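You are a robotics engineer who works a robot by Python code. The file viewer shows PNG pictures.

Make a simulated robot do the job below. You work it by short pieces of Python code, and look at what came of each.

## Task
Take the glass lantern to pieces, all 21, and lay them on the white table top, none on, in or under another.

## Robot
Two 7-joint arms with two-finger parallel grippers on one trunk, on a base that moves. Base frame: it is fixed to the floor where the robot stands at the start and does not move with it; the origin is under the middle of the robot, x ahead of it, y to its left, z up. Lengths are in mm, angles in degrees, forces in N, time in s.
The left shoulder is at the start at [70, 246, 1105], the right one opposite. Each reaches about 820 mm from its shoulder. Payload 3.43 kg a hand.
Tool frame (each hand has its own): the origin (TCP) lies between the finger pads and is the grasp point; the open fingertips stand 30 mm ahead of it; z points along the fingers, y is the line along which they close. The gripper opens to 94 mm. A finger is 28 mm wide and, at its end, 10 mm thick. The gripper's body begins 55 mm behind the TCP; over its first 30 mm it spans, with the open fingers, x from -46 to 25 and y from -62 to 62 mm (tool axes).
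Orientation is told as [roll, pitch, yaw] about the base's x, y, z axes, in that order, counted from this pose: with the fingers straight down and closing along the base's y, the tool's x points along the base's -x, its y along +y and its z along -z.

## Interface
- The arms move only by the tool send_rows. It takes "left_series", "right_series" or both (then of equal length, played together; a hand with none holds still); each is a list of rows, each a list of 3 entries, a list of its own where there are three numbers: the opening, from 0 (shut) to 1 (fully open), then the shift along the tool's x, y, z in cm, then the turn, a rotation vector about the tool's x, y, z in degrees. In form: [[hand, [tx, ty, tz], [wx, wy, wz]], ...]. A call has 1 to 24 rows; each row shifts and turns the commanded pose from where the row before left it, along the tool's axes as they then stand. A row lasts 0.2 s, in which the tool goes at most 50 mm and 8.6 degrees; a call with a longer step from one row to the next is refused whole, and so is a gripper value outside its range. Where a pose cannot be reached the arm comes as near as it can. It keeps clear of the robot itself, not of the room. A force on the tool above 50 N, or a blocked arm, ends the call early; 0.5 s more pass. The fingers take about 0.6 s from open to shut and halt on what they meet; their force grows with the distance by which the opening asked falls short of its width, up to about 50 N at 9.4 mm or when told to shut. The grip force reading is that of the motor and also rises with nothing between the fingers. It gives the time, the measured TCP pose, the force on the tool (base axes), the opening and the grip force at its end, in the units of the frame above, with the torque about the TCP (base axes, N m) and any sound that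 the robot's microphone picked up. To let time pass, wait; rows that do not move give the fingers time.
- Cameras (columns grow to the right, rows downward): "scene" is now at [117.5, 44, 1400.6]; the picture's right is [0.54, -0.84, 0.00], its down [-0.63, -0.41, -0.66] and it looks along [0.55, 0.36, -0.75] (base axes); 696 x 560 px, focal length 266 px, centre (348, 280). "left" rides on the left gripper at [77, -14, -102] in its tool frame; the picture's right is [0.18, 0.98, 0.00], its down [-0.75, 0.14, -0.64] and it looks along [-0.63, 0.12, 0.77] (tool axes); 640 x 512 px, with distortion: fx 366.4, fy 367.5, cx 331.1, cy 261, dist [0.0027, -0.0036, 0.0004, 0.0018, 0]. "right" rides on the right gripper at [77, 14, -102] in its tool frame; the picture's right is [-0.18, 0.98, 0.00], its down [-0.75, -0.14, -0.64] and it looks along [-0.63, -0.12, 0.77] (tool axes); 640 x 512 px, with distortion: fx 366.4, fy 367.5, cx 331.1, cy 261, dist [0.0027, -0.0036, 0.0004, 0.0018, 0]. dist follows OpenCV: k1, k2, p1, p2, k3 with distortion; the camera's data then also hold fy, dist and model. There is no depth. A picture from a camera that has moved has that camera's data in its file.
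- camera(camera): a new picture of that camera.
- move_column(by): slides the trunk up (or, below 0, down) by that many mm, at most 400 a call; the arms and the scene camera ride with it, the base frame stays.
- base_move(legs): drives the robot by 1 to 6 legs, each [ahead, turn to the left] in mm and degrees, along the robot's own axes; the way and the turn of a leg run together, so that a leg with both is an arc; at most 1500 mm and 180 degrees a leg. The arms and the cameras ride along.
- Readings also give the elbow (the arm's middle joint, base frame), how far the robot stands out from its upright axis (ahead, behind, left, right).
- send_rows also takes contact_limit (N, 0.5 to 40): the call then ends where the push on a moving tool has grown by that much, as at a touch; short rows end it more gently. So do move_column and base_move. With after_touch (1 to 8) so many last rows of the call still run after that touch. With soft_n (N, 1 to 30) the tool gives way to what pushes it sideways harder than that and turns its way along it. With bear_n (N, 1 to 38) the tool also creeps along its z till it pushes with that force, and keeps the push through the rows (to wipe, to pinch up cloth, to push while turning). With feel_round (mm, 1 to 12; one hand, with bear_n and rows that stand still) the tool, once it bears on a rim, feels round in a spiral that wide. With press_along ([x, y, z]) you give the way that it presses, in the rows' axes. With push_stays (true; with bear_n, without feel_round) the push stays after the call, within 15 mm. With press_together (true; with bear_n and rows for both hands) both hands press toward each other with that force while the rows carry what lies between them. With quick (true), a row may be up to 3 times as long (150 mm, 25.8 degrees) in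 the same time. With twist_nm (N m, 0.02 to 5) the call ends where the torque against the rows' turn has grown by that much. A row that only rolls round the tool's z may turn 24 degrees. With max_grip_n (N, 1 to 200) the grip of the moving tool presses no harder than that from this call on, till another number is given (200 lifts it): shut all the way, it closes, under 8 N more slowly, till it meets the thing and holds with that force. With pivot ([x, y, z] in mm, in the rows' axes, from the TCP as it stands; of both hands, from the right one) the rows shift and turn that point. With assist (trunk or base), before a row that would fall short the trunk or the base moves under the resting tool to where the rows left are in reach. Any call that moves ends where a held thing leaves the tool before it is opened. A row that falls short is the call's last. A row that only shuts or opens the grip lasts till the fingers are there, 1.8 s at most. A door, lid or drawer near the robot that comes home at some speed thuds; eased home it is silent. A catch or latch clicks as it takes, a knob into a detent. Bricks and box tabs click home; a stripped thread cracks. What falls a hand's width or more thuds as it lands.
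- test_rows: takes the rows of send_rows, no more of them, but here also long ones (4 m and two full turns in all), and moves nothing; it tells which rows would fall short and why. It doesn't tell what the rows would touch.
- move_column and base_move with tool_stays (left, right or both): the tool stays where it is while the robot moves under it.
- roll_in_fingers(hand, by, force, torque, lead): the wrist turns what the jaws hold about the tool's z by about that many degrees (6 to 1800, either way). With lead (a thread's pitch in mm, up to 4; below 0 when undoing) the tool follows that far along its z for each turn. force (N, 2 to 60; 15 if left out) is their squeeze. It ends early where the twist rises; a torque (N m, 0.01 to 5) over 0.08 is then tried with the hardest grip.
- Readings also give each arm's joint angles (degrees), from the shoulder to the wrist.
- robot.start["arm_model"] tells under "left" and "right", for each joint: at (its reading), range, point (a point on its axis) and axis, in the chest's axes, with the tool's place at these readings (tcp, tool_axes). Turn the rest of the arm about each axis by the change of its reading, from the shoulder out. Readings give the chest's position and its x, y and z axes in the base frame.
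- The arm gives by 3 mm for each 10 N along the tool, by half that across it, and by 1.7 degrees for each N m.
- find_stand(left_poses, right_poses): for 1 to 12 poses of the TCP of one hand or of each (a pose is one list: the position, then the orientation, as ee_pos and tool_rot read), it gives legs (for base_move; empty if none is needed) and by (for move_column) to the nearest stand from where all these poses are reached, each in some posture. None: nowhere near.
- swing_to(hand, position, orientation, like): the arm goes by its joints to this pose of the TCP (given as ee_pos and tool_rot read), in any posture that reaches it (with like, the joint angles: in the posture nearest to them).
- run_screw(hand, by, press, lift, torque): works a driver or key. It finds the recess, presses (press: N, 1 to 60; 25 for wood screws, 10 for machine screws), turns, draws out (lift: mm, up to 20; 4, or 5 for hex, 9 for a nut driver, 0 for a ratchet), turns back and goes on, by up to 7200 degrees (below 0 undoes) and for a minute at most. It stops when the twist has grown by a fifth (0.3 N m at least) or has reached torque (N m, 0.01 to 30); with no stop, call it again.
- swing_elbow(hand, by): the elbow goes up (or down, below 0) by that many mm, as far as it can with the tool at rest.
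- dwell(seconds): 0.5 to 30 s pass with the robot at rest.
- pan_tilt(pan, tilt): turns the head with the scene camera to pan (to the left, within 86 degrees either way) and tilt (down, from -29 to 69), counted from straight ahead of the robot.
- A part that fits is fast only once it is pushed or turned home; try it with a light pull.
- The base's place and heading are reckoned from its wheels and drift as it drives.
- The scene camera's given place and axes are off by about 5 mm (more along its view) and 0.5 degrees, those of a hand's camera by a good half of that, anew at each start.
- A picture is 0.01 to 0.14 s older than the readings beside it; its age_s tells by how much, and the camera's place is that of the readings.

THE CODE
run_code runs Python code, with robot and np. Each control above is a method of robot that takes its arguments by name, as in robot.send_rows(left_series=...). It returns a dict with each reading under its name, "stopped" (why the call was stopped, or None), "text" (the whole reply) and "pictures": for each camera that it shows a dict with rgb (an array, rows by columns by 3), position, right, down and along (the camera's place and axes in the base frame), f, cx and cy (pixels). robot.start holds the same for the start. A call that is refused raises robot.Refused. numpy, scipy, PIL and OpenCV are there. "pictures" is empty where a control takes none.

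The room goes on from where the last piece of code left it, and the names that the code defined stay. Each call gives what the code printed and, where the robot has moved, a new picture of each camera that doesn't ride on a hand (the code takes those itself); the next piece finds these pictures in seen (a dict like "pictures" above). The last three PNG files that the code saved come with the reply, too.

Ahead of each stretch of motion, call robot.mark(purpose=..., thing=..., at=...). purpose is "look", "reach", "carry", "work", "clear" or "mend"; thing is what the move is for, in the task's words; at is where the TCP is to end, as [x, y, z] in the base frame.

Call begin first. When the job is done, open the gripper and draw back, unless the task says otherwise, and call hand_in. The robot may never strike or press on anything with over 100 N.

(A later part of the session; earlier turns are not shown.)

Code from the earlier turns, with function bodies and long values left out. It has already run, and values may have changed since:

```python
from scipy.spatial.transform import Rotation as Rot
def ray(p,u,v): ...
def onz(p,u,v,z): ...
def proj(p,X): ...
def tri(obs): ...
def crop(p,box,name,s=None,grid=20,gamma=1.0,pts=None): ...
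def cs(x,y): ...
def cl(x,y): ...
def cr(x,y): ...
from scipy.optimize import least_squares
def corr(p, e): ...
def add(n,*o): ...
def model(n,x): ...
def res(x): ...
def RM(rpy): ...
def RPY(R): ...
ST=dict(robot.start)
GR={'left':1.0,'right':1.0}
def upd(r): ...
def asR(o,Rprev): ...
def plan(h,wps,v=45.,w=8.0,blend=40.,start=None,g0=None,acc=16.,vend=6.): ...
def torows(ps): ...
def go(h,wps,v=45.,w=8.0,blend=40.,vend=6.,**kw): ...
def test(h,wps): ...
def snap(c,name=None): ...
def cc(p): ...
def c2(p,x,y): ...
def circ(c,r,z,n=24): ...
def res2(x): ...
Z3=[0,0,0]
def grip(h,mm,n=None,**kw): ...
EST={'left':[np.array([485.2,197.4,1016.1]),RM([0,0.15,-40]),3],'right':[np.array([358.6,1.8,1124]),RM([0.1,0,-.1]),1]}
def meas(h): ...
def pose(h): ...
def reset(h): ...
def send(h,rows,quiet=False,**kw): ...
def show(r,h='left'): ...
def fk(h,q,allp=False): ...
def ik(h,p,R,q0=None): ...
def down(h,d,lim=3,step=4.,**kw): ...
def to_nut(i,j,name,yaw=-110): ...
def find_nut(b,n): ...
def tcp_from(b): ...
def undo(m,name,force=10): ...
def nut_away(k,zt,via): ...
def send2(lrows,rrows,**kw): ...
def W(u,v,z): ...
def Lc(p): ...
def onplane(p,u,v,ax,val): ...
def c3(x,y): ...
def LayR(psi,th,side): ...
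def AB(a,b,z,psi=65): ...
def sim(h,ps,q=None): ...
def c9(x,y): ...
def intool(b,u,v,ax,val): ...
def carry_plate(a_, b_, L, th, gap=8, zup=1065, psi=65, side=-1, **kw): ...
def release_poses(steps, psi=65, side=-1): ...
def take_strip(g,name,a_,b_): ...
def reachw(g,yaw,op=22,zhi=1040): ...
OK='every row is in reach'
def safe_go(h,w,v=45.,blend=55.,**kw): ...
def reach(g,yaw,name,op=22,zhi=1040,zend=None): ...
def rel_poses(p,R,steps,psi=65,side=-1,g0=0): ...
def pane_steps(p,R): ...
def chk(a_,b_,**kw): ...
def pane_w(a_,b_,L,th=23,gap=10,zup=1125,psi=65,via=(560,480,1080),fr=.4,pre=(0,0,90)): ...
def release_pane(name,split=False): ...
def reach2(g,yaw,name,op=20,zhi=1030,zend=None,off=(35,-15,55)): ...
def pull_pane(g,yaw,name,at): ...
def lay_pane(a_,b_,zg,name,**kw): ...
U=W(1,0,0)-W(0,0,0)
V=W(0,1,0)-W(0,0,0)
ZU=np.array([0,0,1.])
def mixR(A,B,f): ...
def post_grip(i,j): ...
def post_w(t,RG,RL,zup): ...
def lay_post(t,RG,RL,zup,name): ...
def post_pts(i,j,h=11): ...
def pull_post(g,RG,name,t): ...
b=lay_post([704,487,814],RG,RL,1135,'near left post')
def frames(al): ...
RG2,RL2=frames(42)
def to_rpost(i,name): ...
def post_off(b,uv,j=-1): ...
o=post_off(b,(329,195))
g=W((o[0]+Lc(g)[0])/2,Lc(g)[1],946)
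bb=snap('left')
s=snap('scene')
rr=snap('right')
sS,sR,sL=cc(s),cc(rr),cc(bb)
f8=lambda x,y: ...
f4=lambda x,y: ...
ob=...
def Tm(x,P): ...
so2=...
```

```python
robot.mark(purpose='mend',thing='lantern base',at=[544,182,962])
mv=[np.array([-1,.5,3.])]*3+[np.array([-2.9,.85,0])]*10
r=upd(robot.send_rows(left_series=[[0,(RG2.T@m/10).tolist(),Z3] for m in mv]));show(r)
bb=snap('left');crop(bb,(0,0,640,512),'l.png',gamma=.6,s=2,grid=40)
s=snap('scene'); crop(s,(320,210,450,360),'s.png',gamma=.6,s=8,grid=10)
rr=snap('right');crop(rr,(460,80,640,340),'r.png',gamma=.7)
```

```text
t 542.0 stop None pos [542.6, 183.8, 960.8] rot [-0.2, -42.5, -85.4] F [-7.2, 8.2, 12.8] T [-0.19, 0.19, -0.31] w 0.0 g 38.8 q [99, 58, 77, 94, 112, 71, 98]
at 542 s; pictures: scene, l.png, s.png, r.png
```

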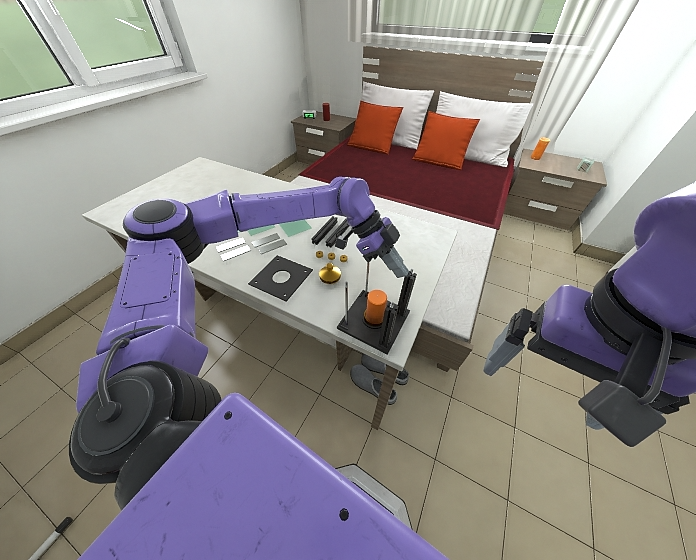

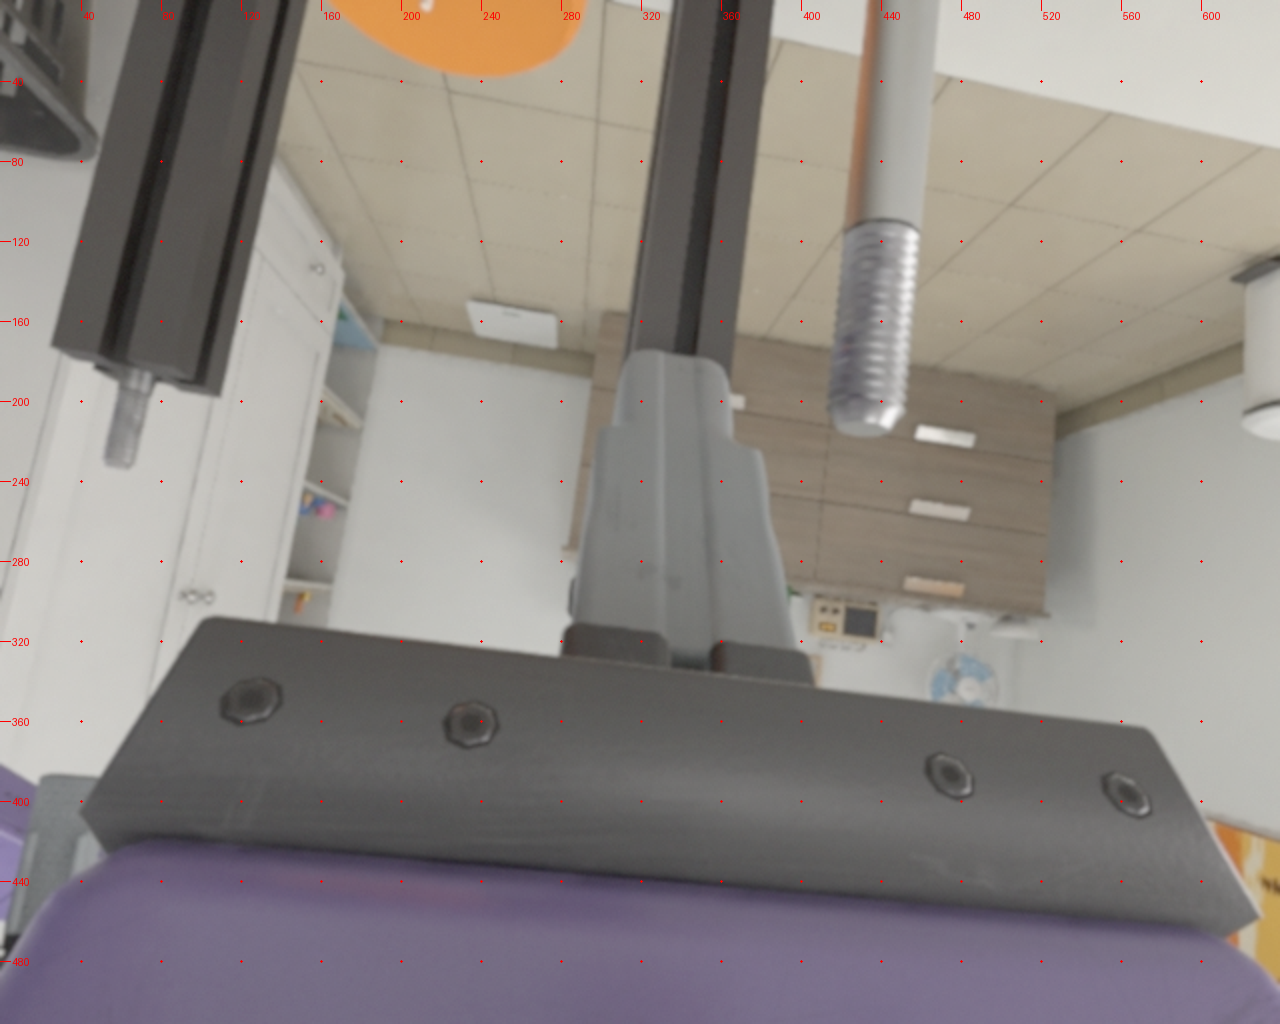

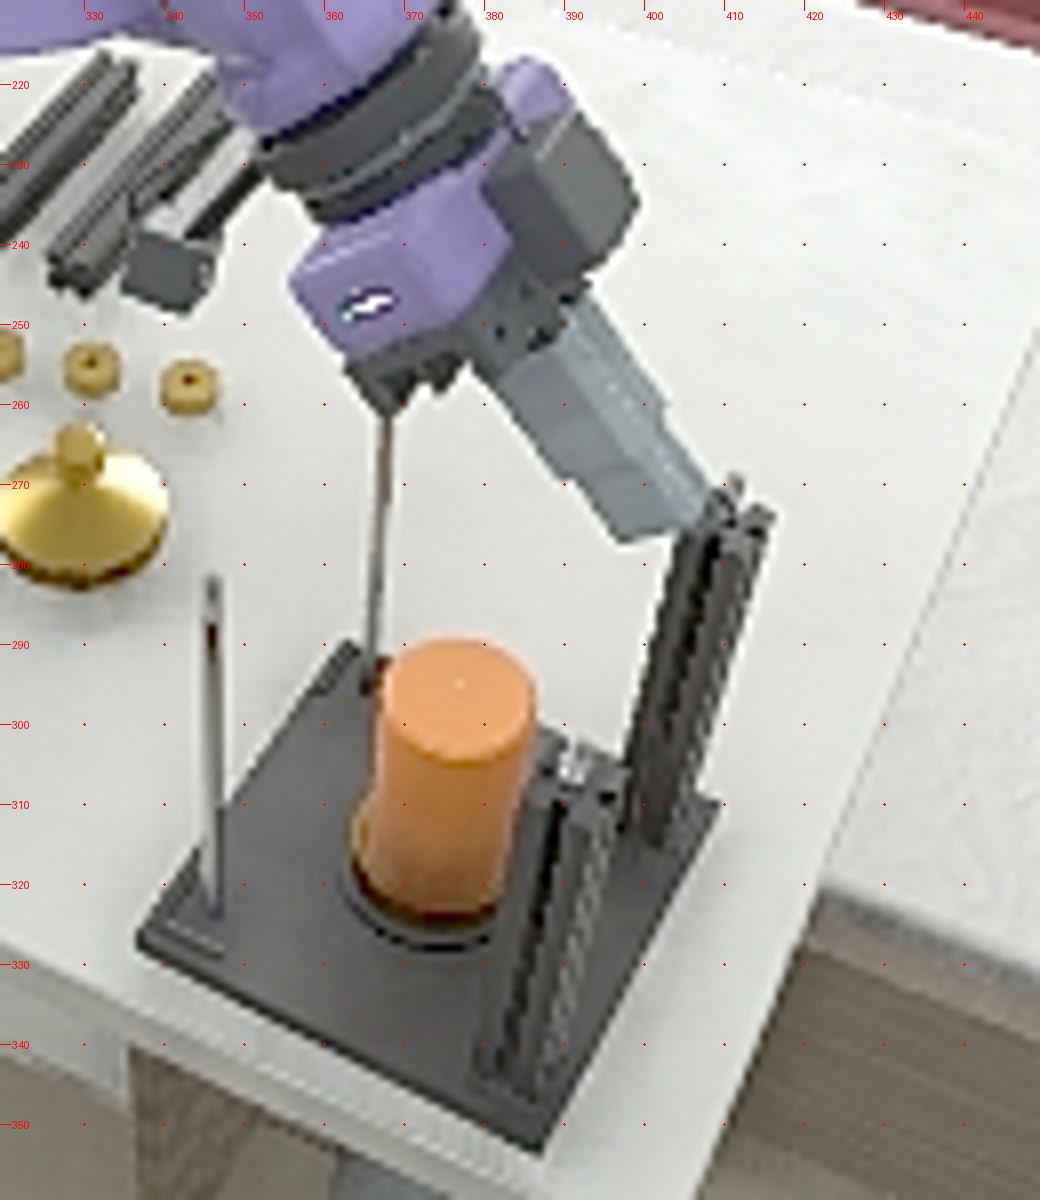

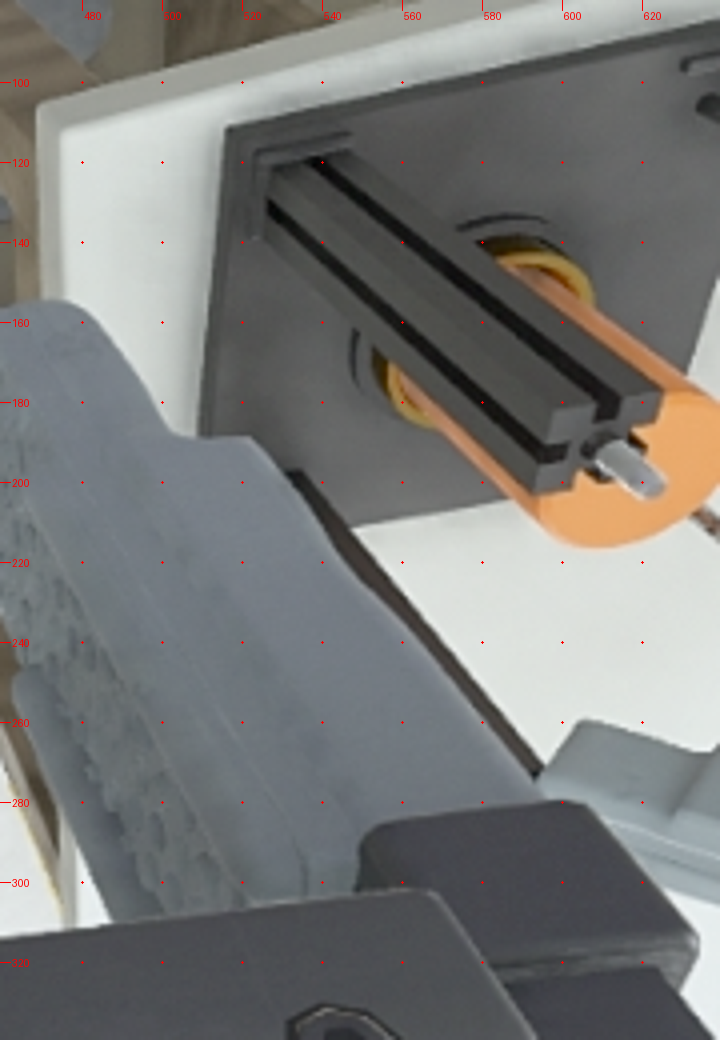

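```python
robot.mark(purpose='mend',thing='far right post',at=[541,195,975])
mv=[np.array([-.9,1.2,1.9])]*4+[np.array([-.25,3,3.4])]*3
r=upd(robot.send_rows(left_series=[[0,(RG2.T@m/10).tolist(),Z3] for m in mv]+[[44/94,Z3,Z3]]));show(r);GR['left']=44/94;reset('left')
bb=snap('left');crop(bb,(0,0,640,512),'l.png',gamma=.6,s=2,grid=40)
s=snap('scene'); crop(s,(320,210,450,360),'s.png',gamma=.6,s=8,grid=10)
rr=snap('right');crop(rr,(460,80,640,340),'r.png',gamma=.7);print(tcp_from(bb))
```

```text
t 544.0 stop None pos [541.0, 195.0, 970.5] rot [0.0, -42.0, -84.9] F [-0.2, 0.2, -0.1] T [0.0, 0.02, 0.03] w 44.0 g 0.0 q [101, 60, 77, 95, 111, 73, 98]
(array([541.6, 193. , 971.6]), array([ 8.000e-02, -4.208e+01, -8.517e+01]))
at 544 s; pictures: scene, l.png, s.png, r.png
```

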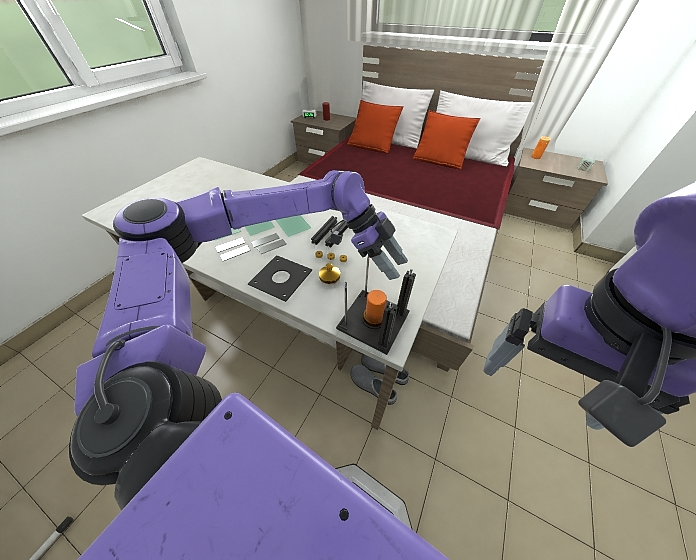

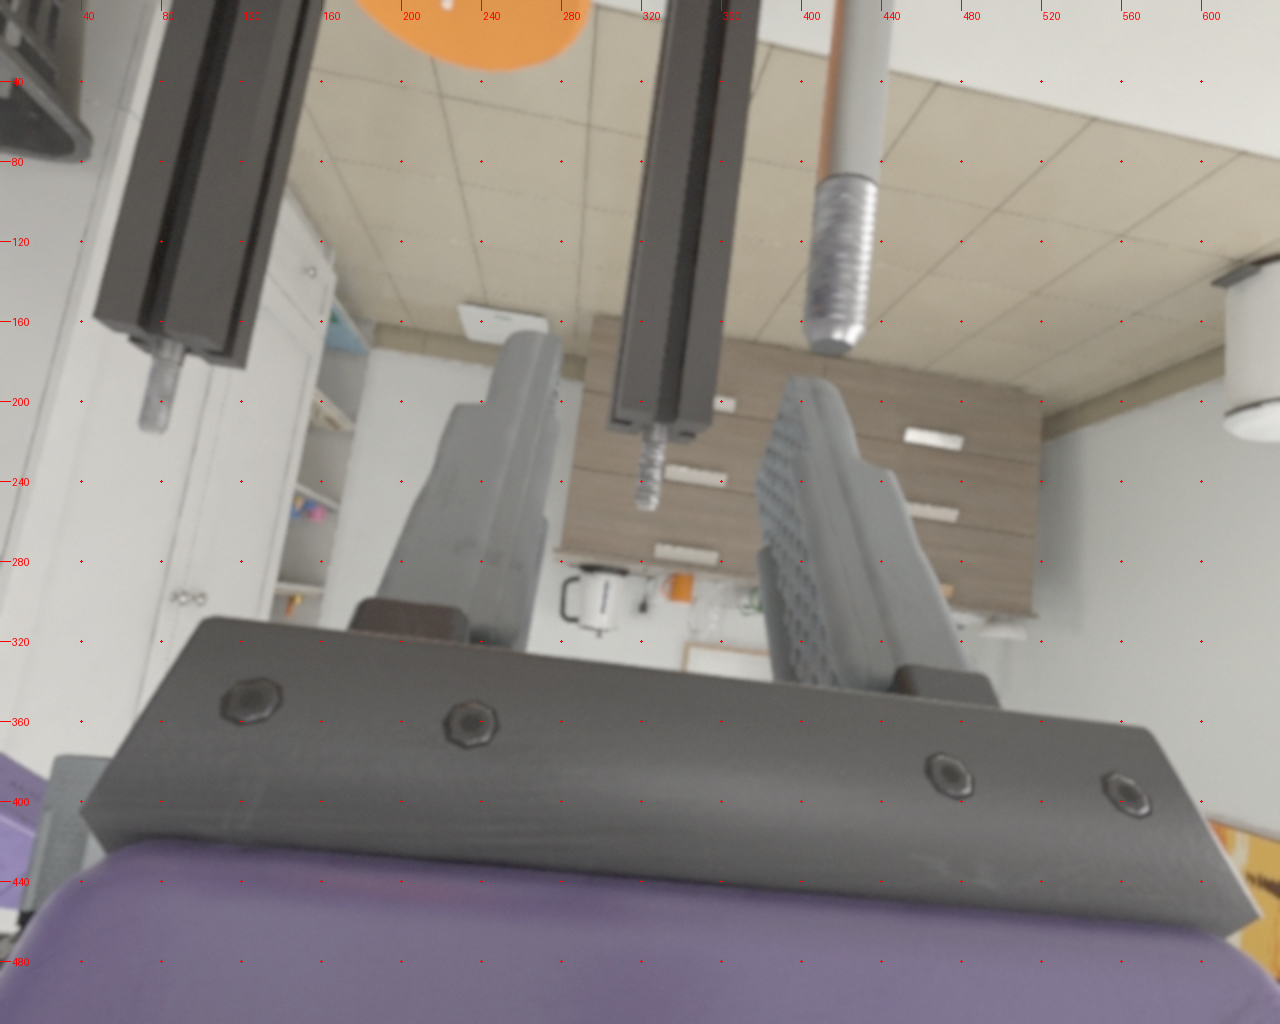

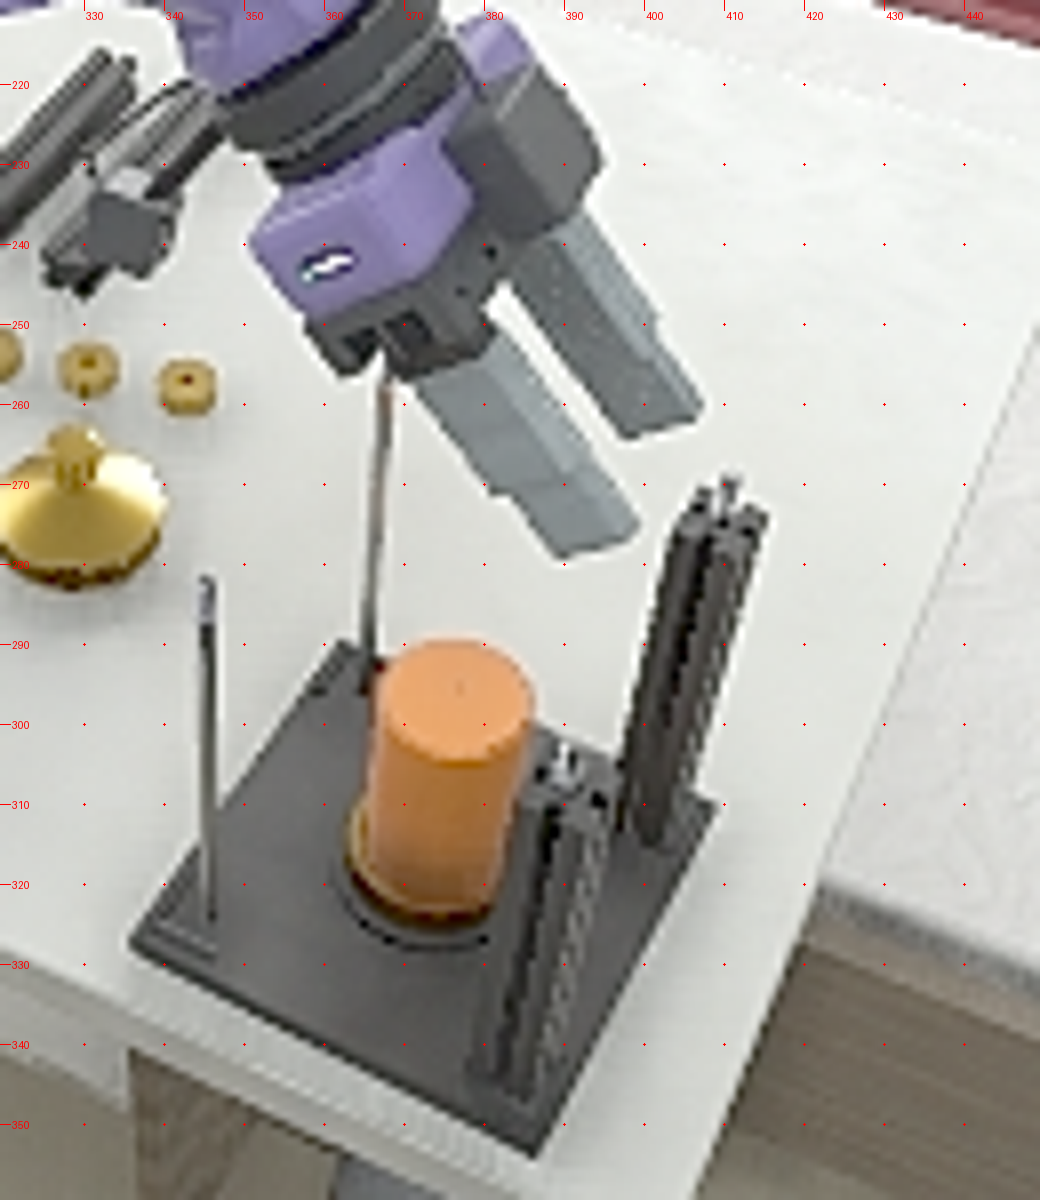

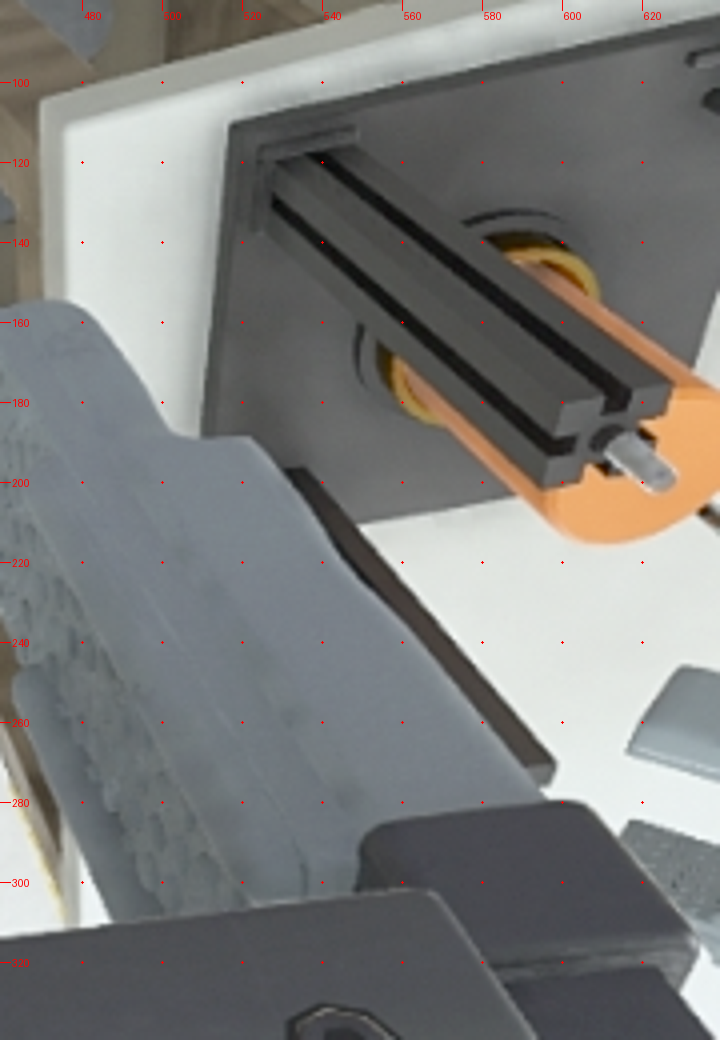

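```python
sS,sR,sL=cc(s),cc(rr),cc(bb)
EST['left'][0]=(EST['left'][0]+tcp_from(bb)[0])/2;EST['left'][2]=2
sL['position']=sL['position']+pose('left')[0]-tcp_from(bb)[0]
ob=[(sS,f8(206,580),(-54.7,54.7,183)),(sS,f8(731,482),(54.7,-54.7,183)),(sS,f8(128,936),(-74.3,74.3,8)),(sS,f8(538,1152),(-74.3,-74.3,8)),(sS,f8(718,805),(74.3,-74.3,8)),(sS,f8(339,638),(74.3,74.3,8)),
(sR,f4(662,479),(-54.7,-54.7,183)),(sR,f4(240,131),(-74.3,-74.3,8)),(sL,(415,173.5),(54.7,54.7,183)),(sL,(76,214),(-54.7,-54.7,183)),(sL,(323,253.5),(54.7,-54.7,183))]
ful=lambda x:np.r_[x[0],x[1],x[2],0,0,x[3]]
so2=least_squares(lambda x:np.concatenate([(proj(c,Tm(ful(x),P))[0]-uv)*np.linalg.norm(Tm(ful(x),P)-c['position'])/c['f']*(2 if c is sL else 1) for c,uv,P in ob]),np.r_[490,197,780,3])
print(so2.x.round(1),so2.fun.round(1))
C0=so2.x[:2].copy();YW=so2.x[3];U0=U.copy()
U=W(1,0,0)-W(0,0,0);V=W(0,1,0)-W(0,0,0);RG2,_=frames(42)
print(W(54.7,-54.7,0),post_off(bb,(332,209)),post_off(bb,(308.5,205)),post_off(bb,(356,213)))
```

```text
[490.1 198.7 780.4   2.4] [ 0.9 -0.3  1.2 -2.6  1.7  1.3  1.2 -0.9  0.8  0.2  1.9  0.8  3.7  0.7
  1.3 -1.3 -1.4 -2.3  0.8  0.7 -0.5 -1.1]
[546.97790711 146.3097666    0.        ] [ 55.  -43.6 944.6] [ 44.  -43.6 944.6] [ 66.4 -43.6 944.5]
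at 544 s; pictures: none, as the robot has not moved
```

```python
g=W(55,-54.7+21,946);print(g)
assert np.linalg.norm(g-[546,167,946])<3
robot.mark(purpose='reach',thing='far right post',at=g.tolist())
def pull_post(g,RG,name,t):
    tt=test('left',[(g,RG,None)]+[(g+[0,0,z],RG,None) for z in range(15,226,15)]);assert tt==OK,tt
    r=go('left',[(g,RG,38)],v=10,contact_limit=4);assert not r['stopped']
    r=grip('left',0);assert 20<r['left_width']<23.5
    robot.mark(purpose='carry',thing=name,at=t)
    r=down('left',-186,4,step=7.8);assert not r['stopped']
pull_post(g,RG2,'far right post',[722,440,812])
s=snap('scene'); crop(s,(300,190,460,360),'s.png',gamma=.7)
def post_w(t,RG,RL,zup):
    p,R=pose('left');t=np.array(t,float)
    return [([p[0],p[1],zup],R,None),([610,370,zup-25],mixR(RG,RL,.5),None),(t+[-8,0,120],RL,None),(t+[0,0,9],RL,None)]
def clear(w,Lb=158):
    q=np.array(ST['left_joint angles']);m=[1e9]*3;R0_=pose('left')[1];e=R0_.T@(-Lb*ZU-21*V)
    rods=np.array([W(55*i,55*j,z) for i in(-1,1) for j in(-1,1) for z in range(790,966,5)])
    for p,R,g_ in plan('left',w,blend=55)[2:]:
        q,_=ik('left',p,R,q);J=fk('left',q,True)[2]
        d=lambda P:np.linalg.norm(rods-P,axis=1).min()
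        m=np.minimum(m,[d(J[5]),min(d(J[3]+(J[5]-J[3])*f) for f in np.linspace(0,1,15)),d(p+R@e)])
    return m.round()
print(clear(post_w([722,440,812],RG2,RL2,1165)))
```

```text
[546.40744541 167.30416046 946.        ]
t 546.0 stop None pos [546.4, 168.8, 945.9] rot [0.1, -41.8, -87.8] F [-0.9, -1.0, -0.1] T [0.0, -0.01, 0.02] w 38.0 g 0.0 q [98, 56, 77, 93, 112, 70, 97]
t 546.5 stop None pos [546.6, 167.6, 946.8] rot [0.1, -41.7, -87.9] F [-0.2, 0.0, 1.4] T [0.0, 0.01, -0.01] w 21.4 g 49.8 q [98, 56, 77, 93, 112, 70, 97]
    ['left_mean force: [-0.01, 0.36, 0.47]']
t 554.4 stop None pos [545.1, 168.4, 1132.4] rot [0.0, -41.8, -87.9] F [0.1, -0.4, -1.1] T [0.02, -0.02, 0.0] w 21.4 g 50.3 q [116, 51, 81, 85, 111, 92, 99]
[176. 174.  40.]
at 554 s; pictures: scene, s.png
```

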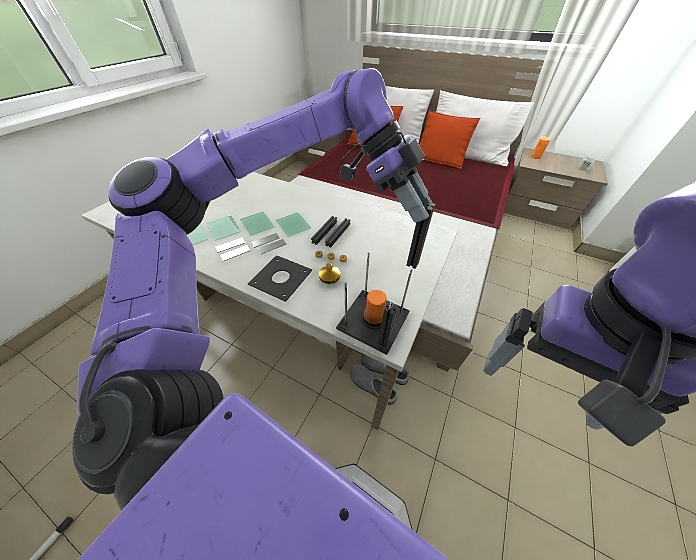

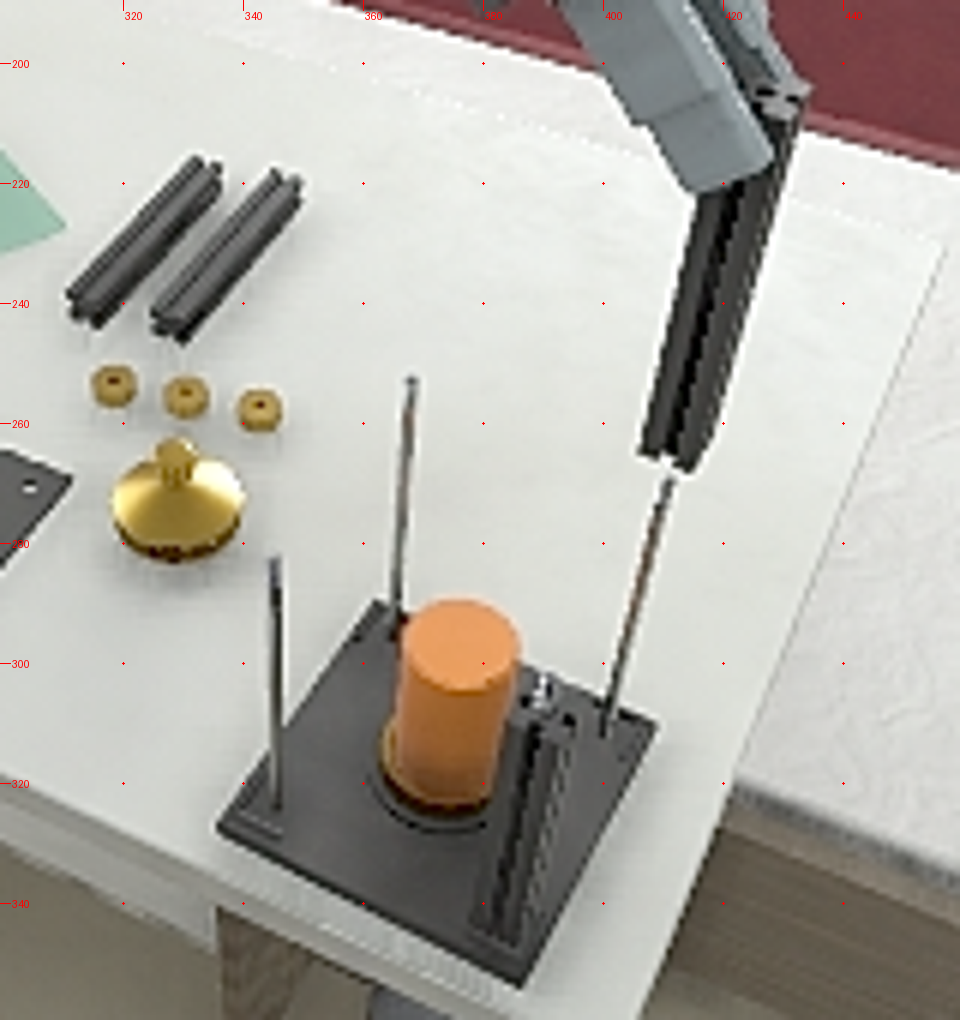

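```python
bl=lay_post([718,438,812],RG2,RL2,1165,'far right post')
def to_rpost(i,name):
    g=W(54.7*i+.2,-54.7+21,946);pre=g-42*RG2[:,2];p,R=pose('left')
    w=[(p+[-30,-2,85],R,None),([(g[0]+640)/2,360,1050],mixR(R,RG2,.7),None),(g+45*V+[0,0,105],RG2,44),(pre,RG2,44)]
    print(sim('left',plan('left',w)))
    robot.mark(purpose='reach',thing=name,at=g.tolist())
    r=safe_go('left',w,blend=45);b=snap('left')
    crop(cc(b),(0,0,640,512),'l0.png',gamma=.6,s=2,grid=40,pts=post_pts(i,-1));print(tcp_from(b),pose('left')[0],pre)
    return g,b
g,bp=to_rpost(-1,'near right post')
```

```text
(array([88., 51., 63., 64., 61., 24., 37.]), array([10.7,  0. ]))
t 559.1 stop None pos [718.1, 438.2, 822.9] rot [0.3, 48.5, -174.6] F [0.7, 0.1, 0.2] T [0.06, -0.27, -0.08] w 21.4 g 50.0 q [88, 51, 64, 65, 60, 24, 38]
t 561.2 stop stopped in row 7 (left hand): the force on the tool changed by as much as was asked; the commanded pose now lies on the row's line, as far along as the tool got pos [719.0, 439.3, 812.5] rot [0.6, 48.9, -174.7] F [1.5, -0.5, 0.3] T [0.03, -0.2, -0.05] w 21.4 g 49.6 q [87, 51, 64, 63, 60, 22, 40]
    ["stopped in row 7 (left hand): the force on the tool changed by as much as was asked; the commanded pose now lies on the row's line, as far along as the tool got"]
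t 561.7 stop None pos [717.7, 437.5, 811.2] rot [0.1, 48.3, -174.8] F [0.0, -0.2, -1.0] T [0.03, -0.01, 0.0] w 34.3 g 0.2 q [87, 50, 64, 64, 60, 23, 39]
    ['left_mean force: [-0.09, 0.06, 0.5]']
(array([111.,  76.,  70., 120., 108.,  71., 106.]), array([11.4,  0. ]))
t 566.5 stop None pos [434.8, 190.3, 978.4] rot [-0.8, -41.9, -87.1] F [-0.5, 0.7, -0.1] T [-0.01, -0.01, 0.06] w 44.4 g 0.1 q [114, 76, 67, 119, 109, 71, 106]
(array([437. , 189. , 978.6]), array([ -0.69, -41.96, -87.06])) [435.49129232 190.66400966 977.60805511] [435.83693847 190.8460145  977.21208267]
at 566 s; pictures: scene, l.png, l0.png
```

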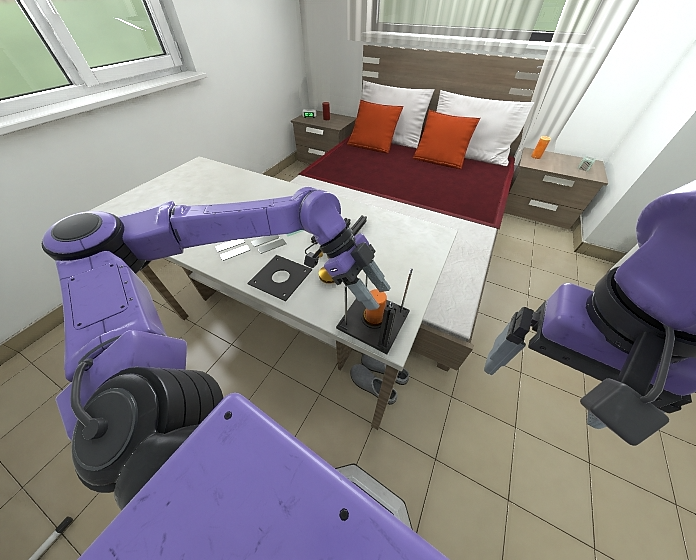

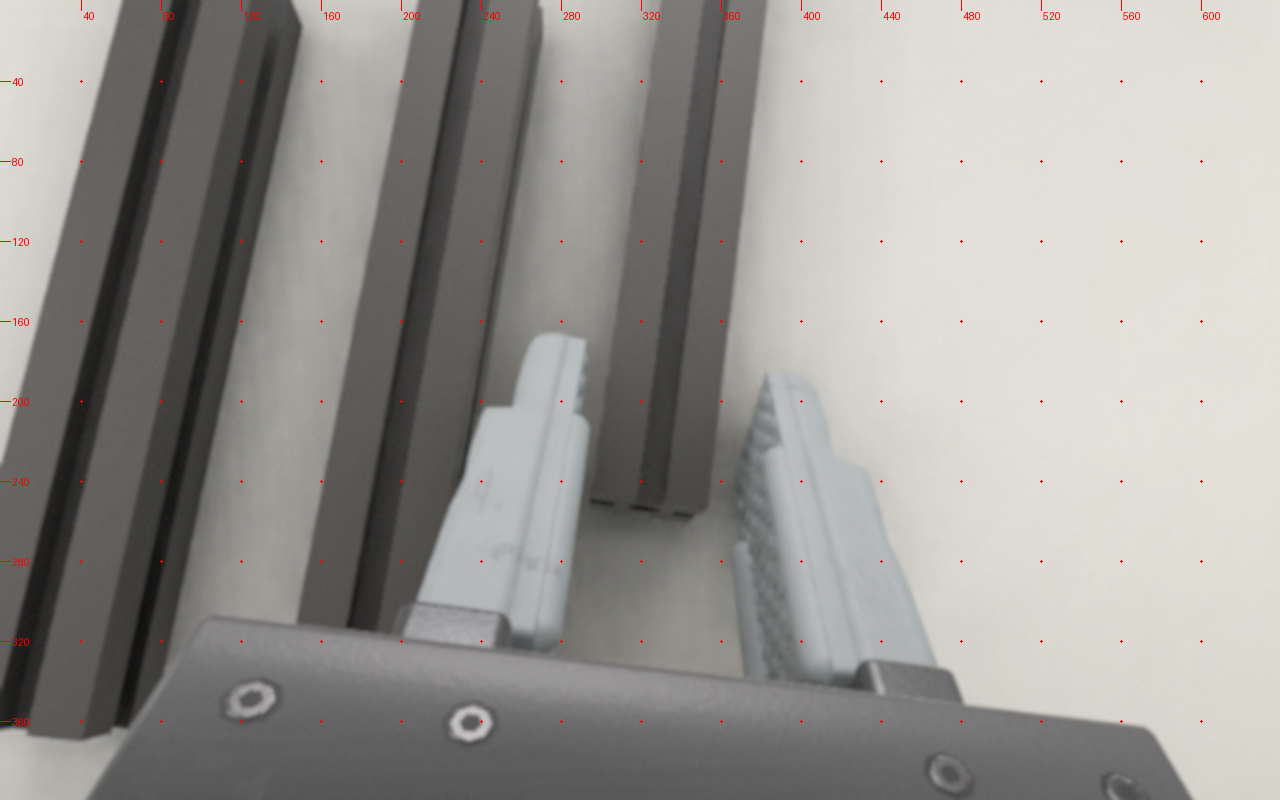

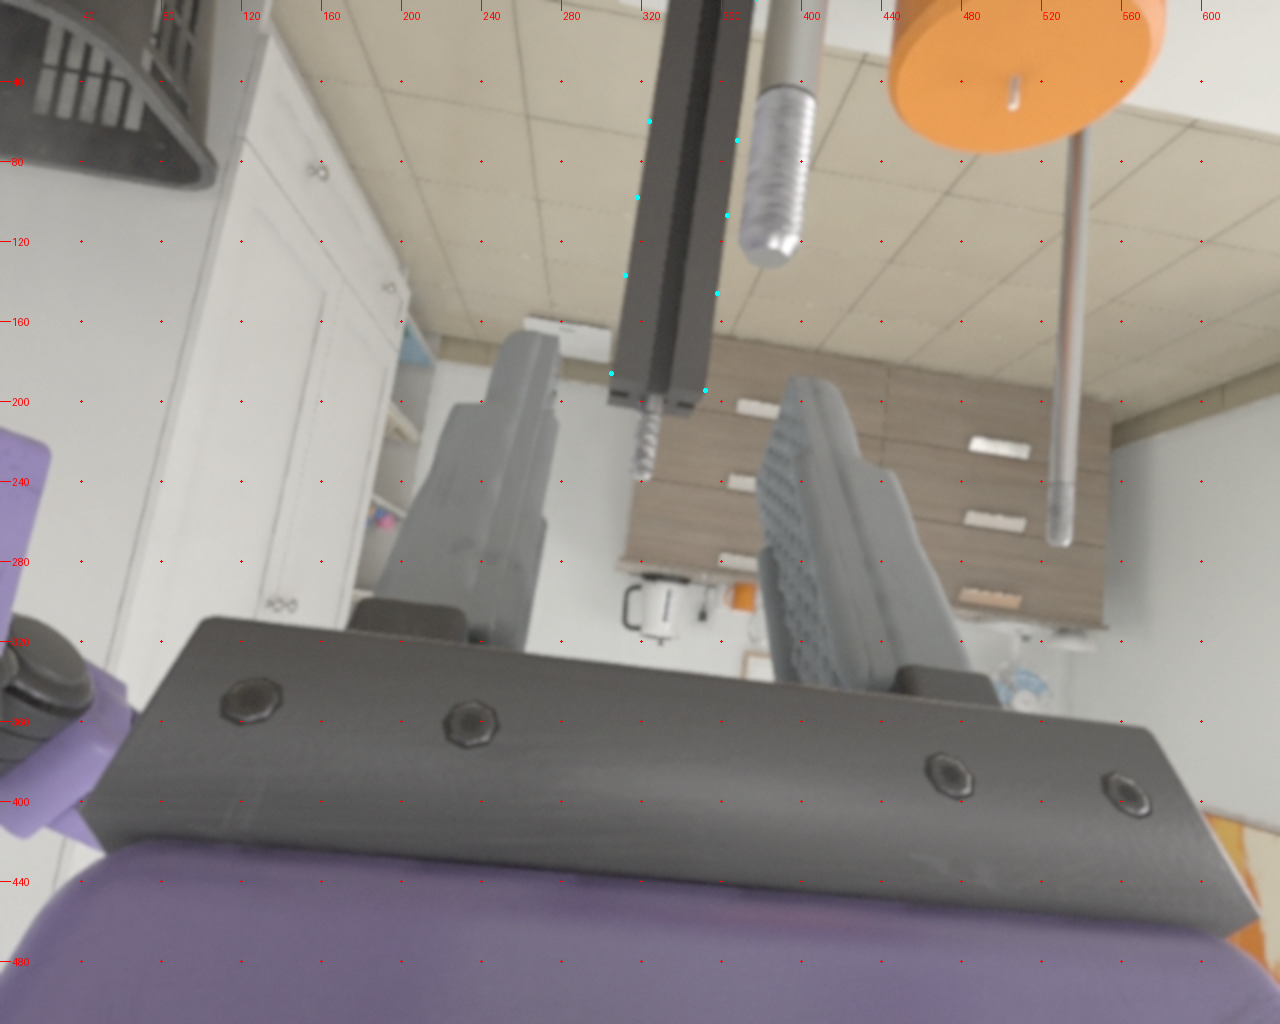

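```python
EST['left'][1]=RM([-.7,-41.93,-87.1])
o=post_off(bp,(330,190));print(o);assert abs(o[0]+54.7)<3 and abs(o[2]-944)<4
g=W(o[0],-54.7+21,937)
pull_post(g,RG2,'near right post',[726,390,812])
s=snap('scene'); crop(s,(300,190,460,360),'s.png',gamma=.7)
print(clear(post_w([726,390,812],RG2,RL2,1165),149))
```

```text
[-54.7 -43.6 941.9]
t 568.9 stop None pos [437.5, 162.2, 938.4] rot [0.2, -42.0, -87.9] F [-0.8, -0.5, 0.4] T [0.01, 0.04, 0.0] w 38.4 g 0.1 q [107, 71, 67, 120, 108, 61, 109]
t 569.6 stop None pos [436.0, 161.4, 941.1] rot [0.1, -42.0, -87.9] F [-2.3, 0.0, 7.7] T [0.05, 0.12, -0.05] w 21.5 g 50.3 q [107, 72, 68, 120, 108, 62, 109]
    ['left_mean force: [-2.07, 0.1, 5.27]']
t 570.7 stop stopped in row 2 (left hand): the force on the tool changed by as much as was asked; the commanded pose now lies on the row's line, as far along as the tool got pos [436.2, 161.0, 941.6] rot [0.1, -42.0, -87.9] F [-2.2, -1.3, -1.5] T [0.02, 0.02, -0.04] w 21.5 g 49.9 q [107, 72, 68, 120, 108, 62, 110]
    ["stopped in row 2 (left hand): the force on the tool changed by as much as was asked; the commanded pose now lies on the row's line, as far along as the tool got"]
Traceback (most recent call last):
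  File "code77", line 5, in <module>
    pull_post(g,RG2,'near right post',[726,390,812])
    ~~~~~~~~~^^^^^^^^^^^^^^^^^^^^^^^^^^^^^^^^^^^^^^^
  File "code75", line 10, in pull_post
    r=down('left',-186,4,step=7.8);assert not r['stopped']
                                          ^^^^^^^^^^^^^^^^
AssertionError
at 571 s; pictures: scene
```

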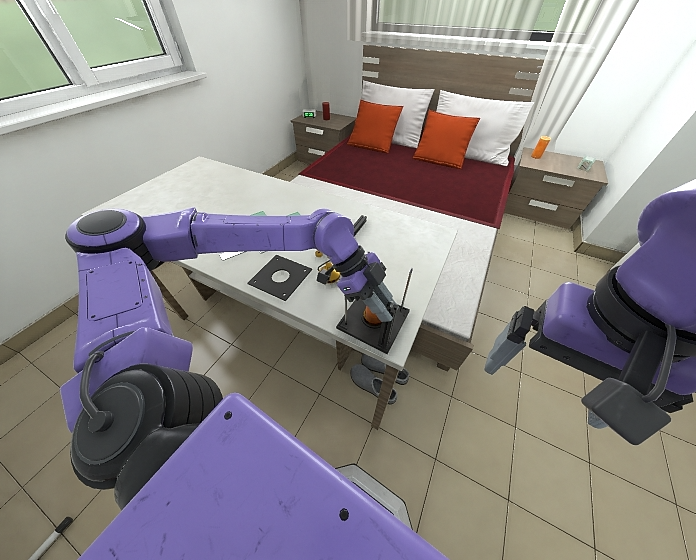

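```python
bb=snap('left');crop(bb,(0,0,640,400),'l.png',gamma=.6,s=2,grid=40)
s=snap('scene'); crop(s,(320,230,450,370),'s.png',gamma=.6,s=7,grid=10)
rr=snap('right');crop(rr,(460,80,640,340),'r.png',gamma=.7);print(tcp_from(bb),g)
```

```text
(array([437.9, 160.6, 941.5]), array([ -0.17, -41.98, -87.59])) [436.80167054 162.75838043 937.        ]
at 571 s; pictures: l.png, s.png, r.png
```

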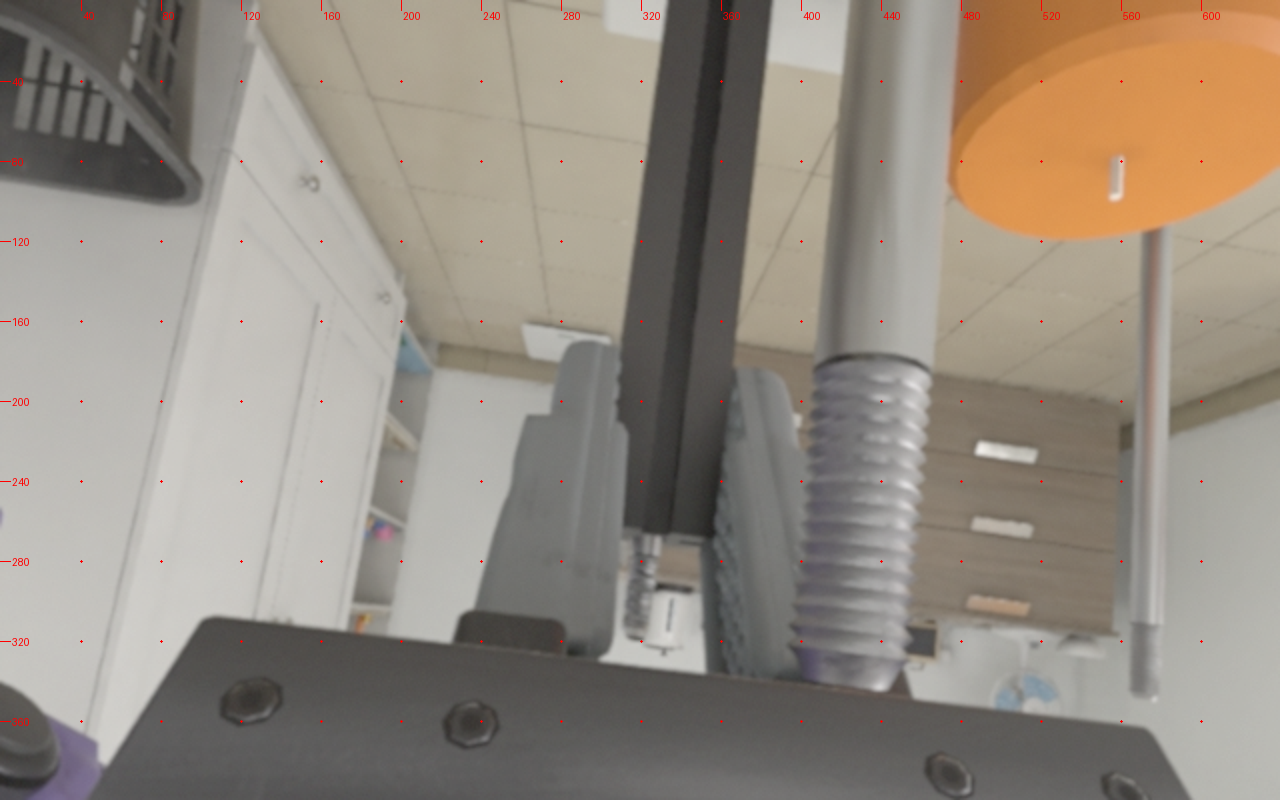

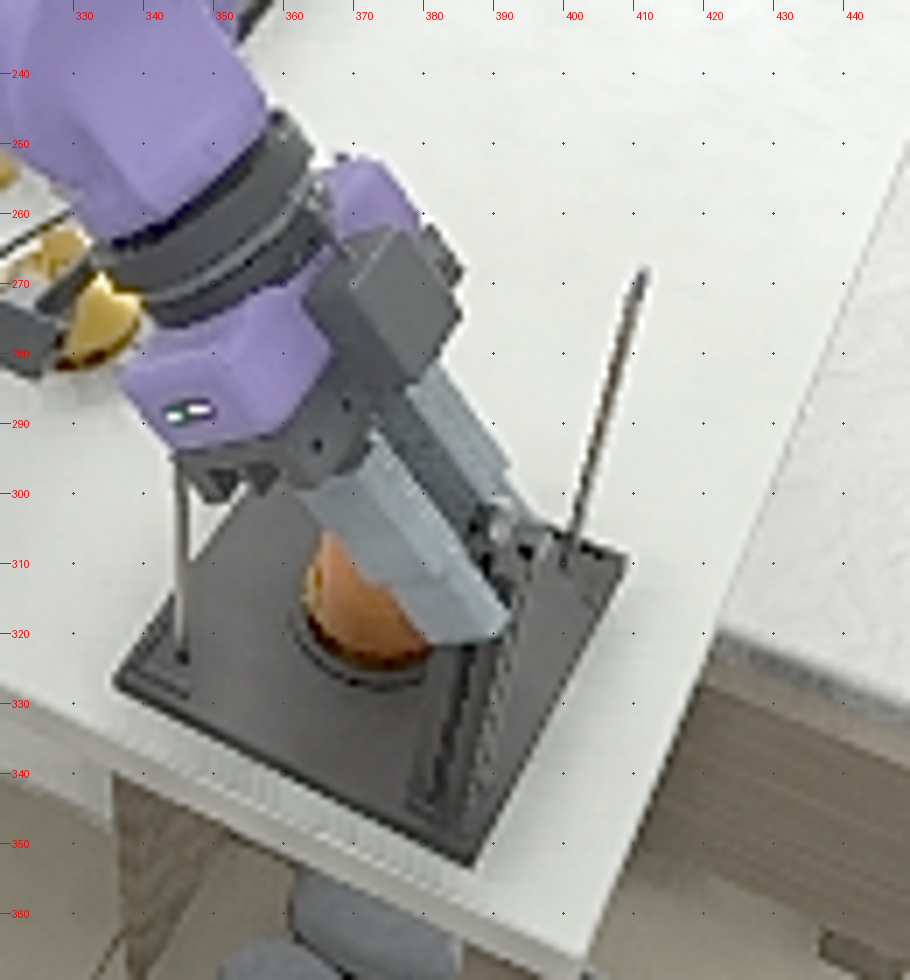

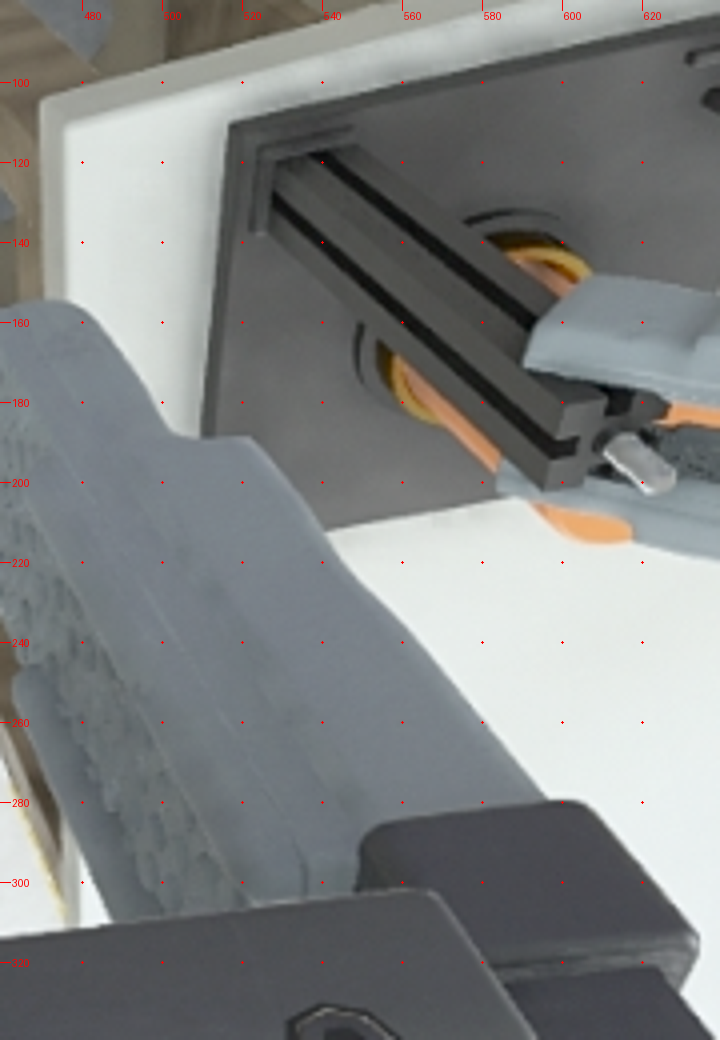

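```python
p,R=pose('left')
rows=[[0,(R.T@np.array([-.4 if i==0 else 0,0,186/24])/10).tolist(),Z3] for i in range(24)]
r=send('left',rows,contact_limit=4)
s=snap('scene'); crop(s,(300,190,460,370),'s.png',gamma=.7)
print(clear(post_w([726,390,811],RG2,RL2,1168),153))
```

```text
t 578.7 stop None pos [439.6, 162.6, 1127.5] rot [0.0, -41.9, -87.7] F [0.7, -0.2, -0.9] T [0.04, 0.03, 0.01] w 21.5 g 50.0 q [126, 67, 78, 112, 114, 86, 112]
[129. 128.  43.]
at 579 s; pictures: scene, s.png
```

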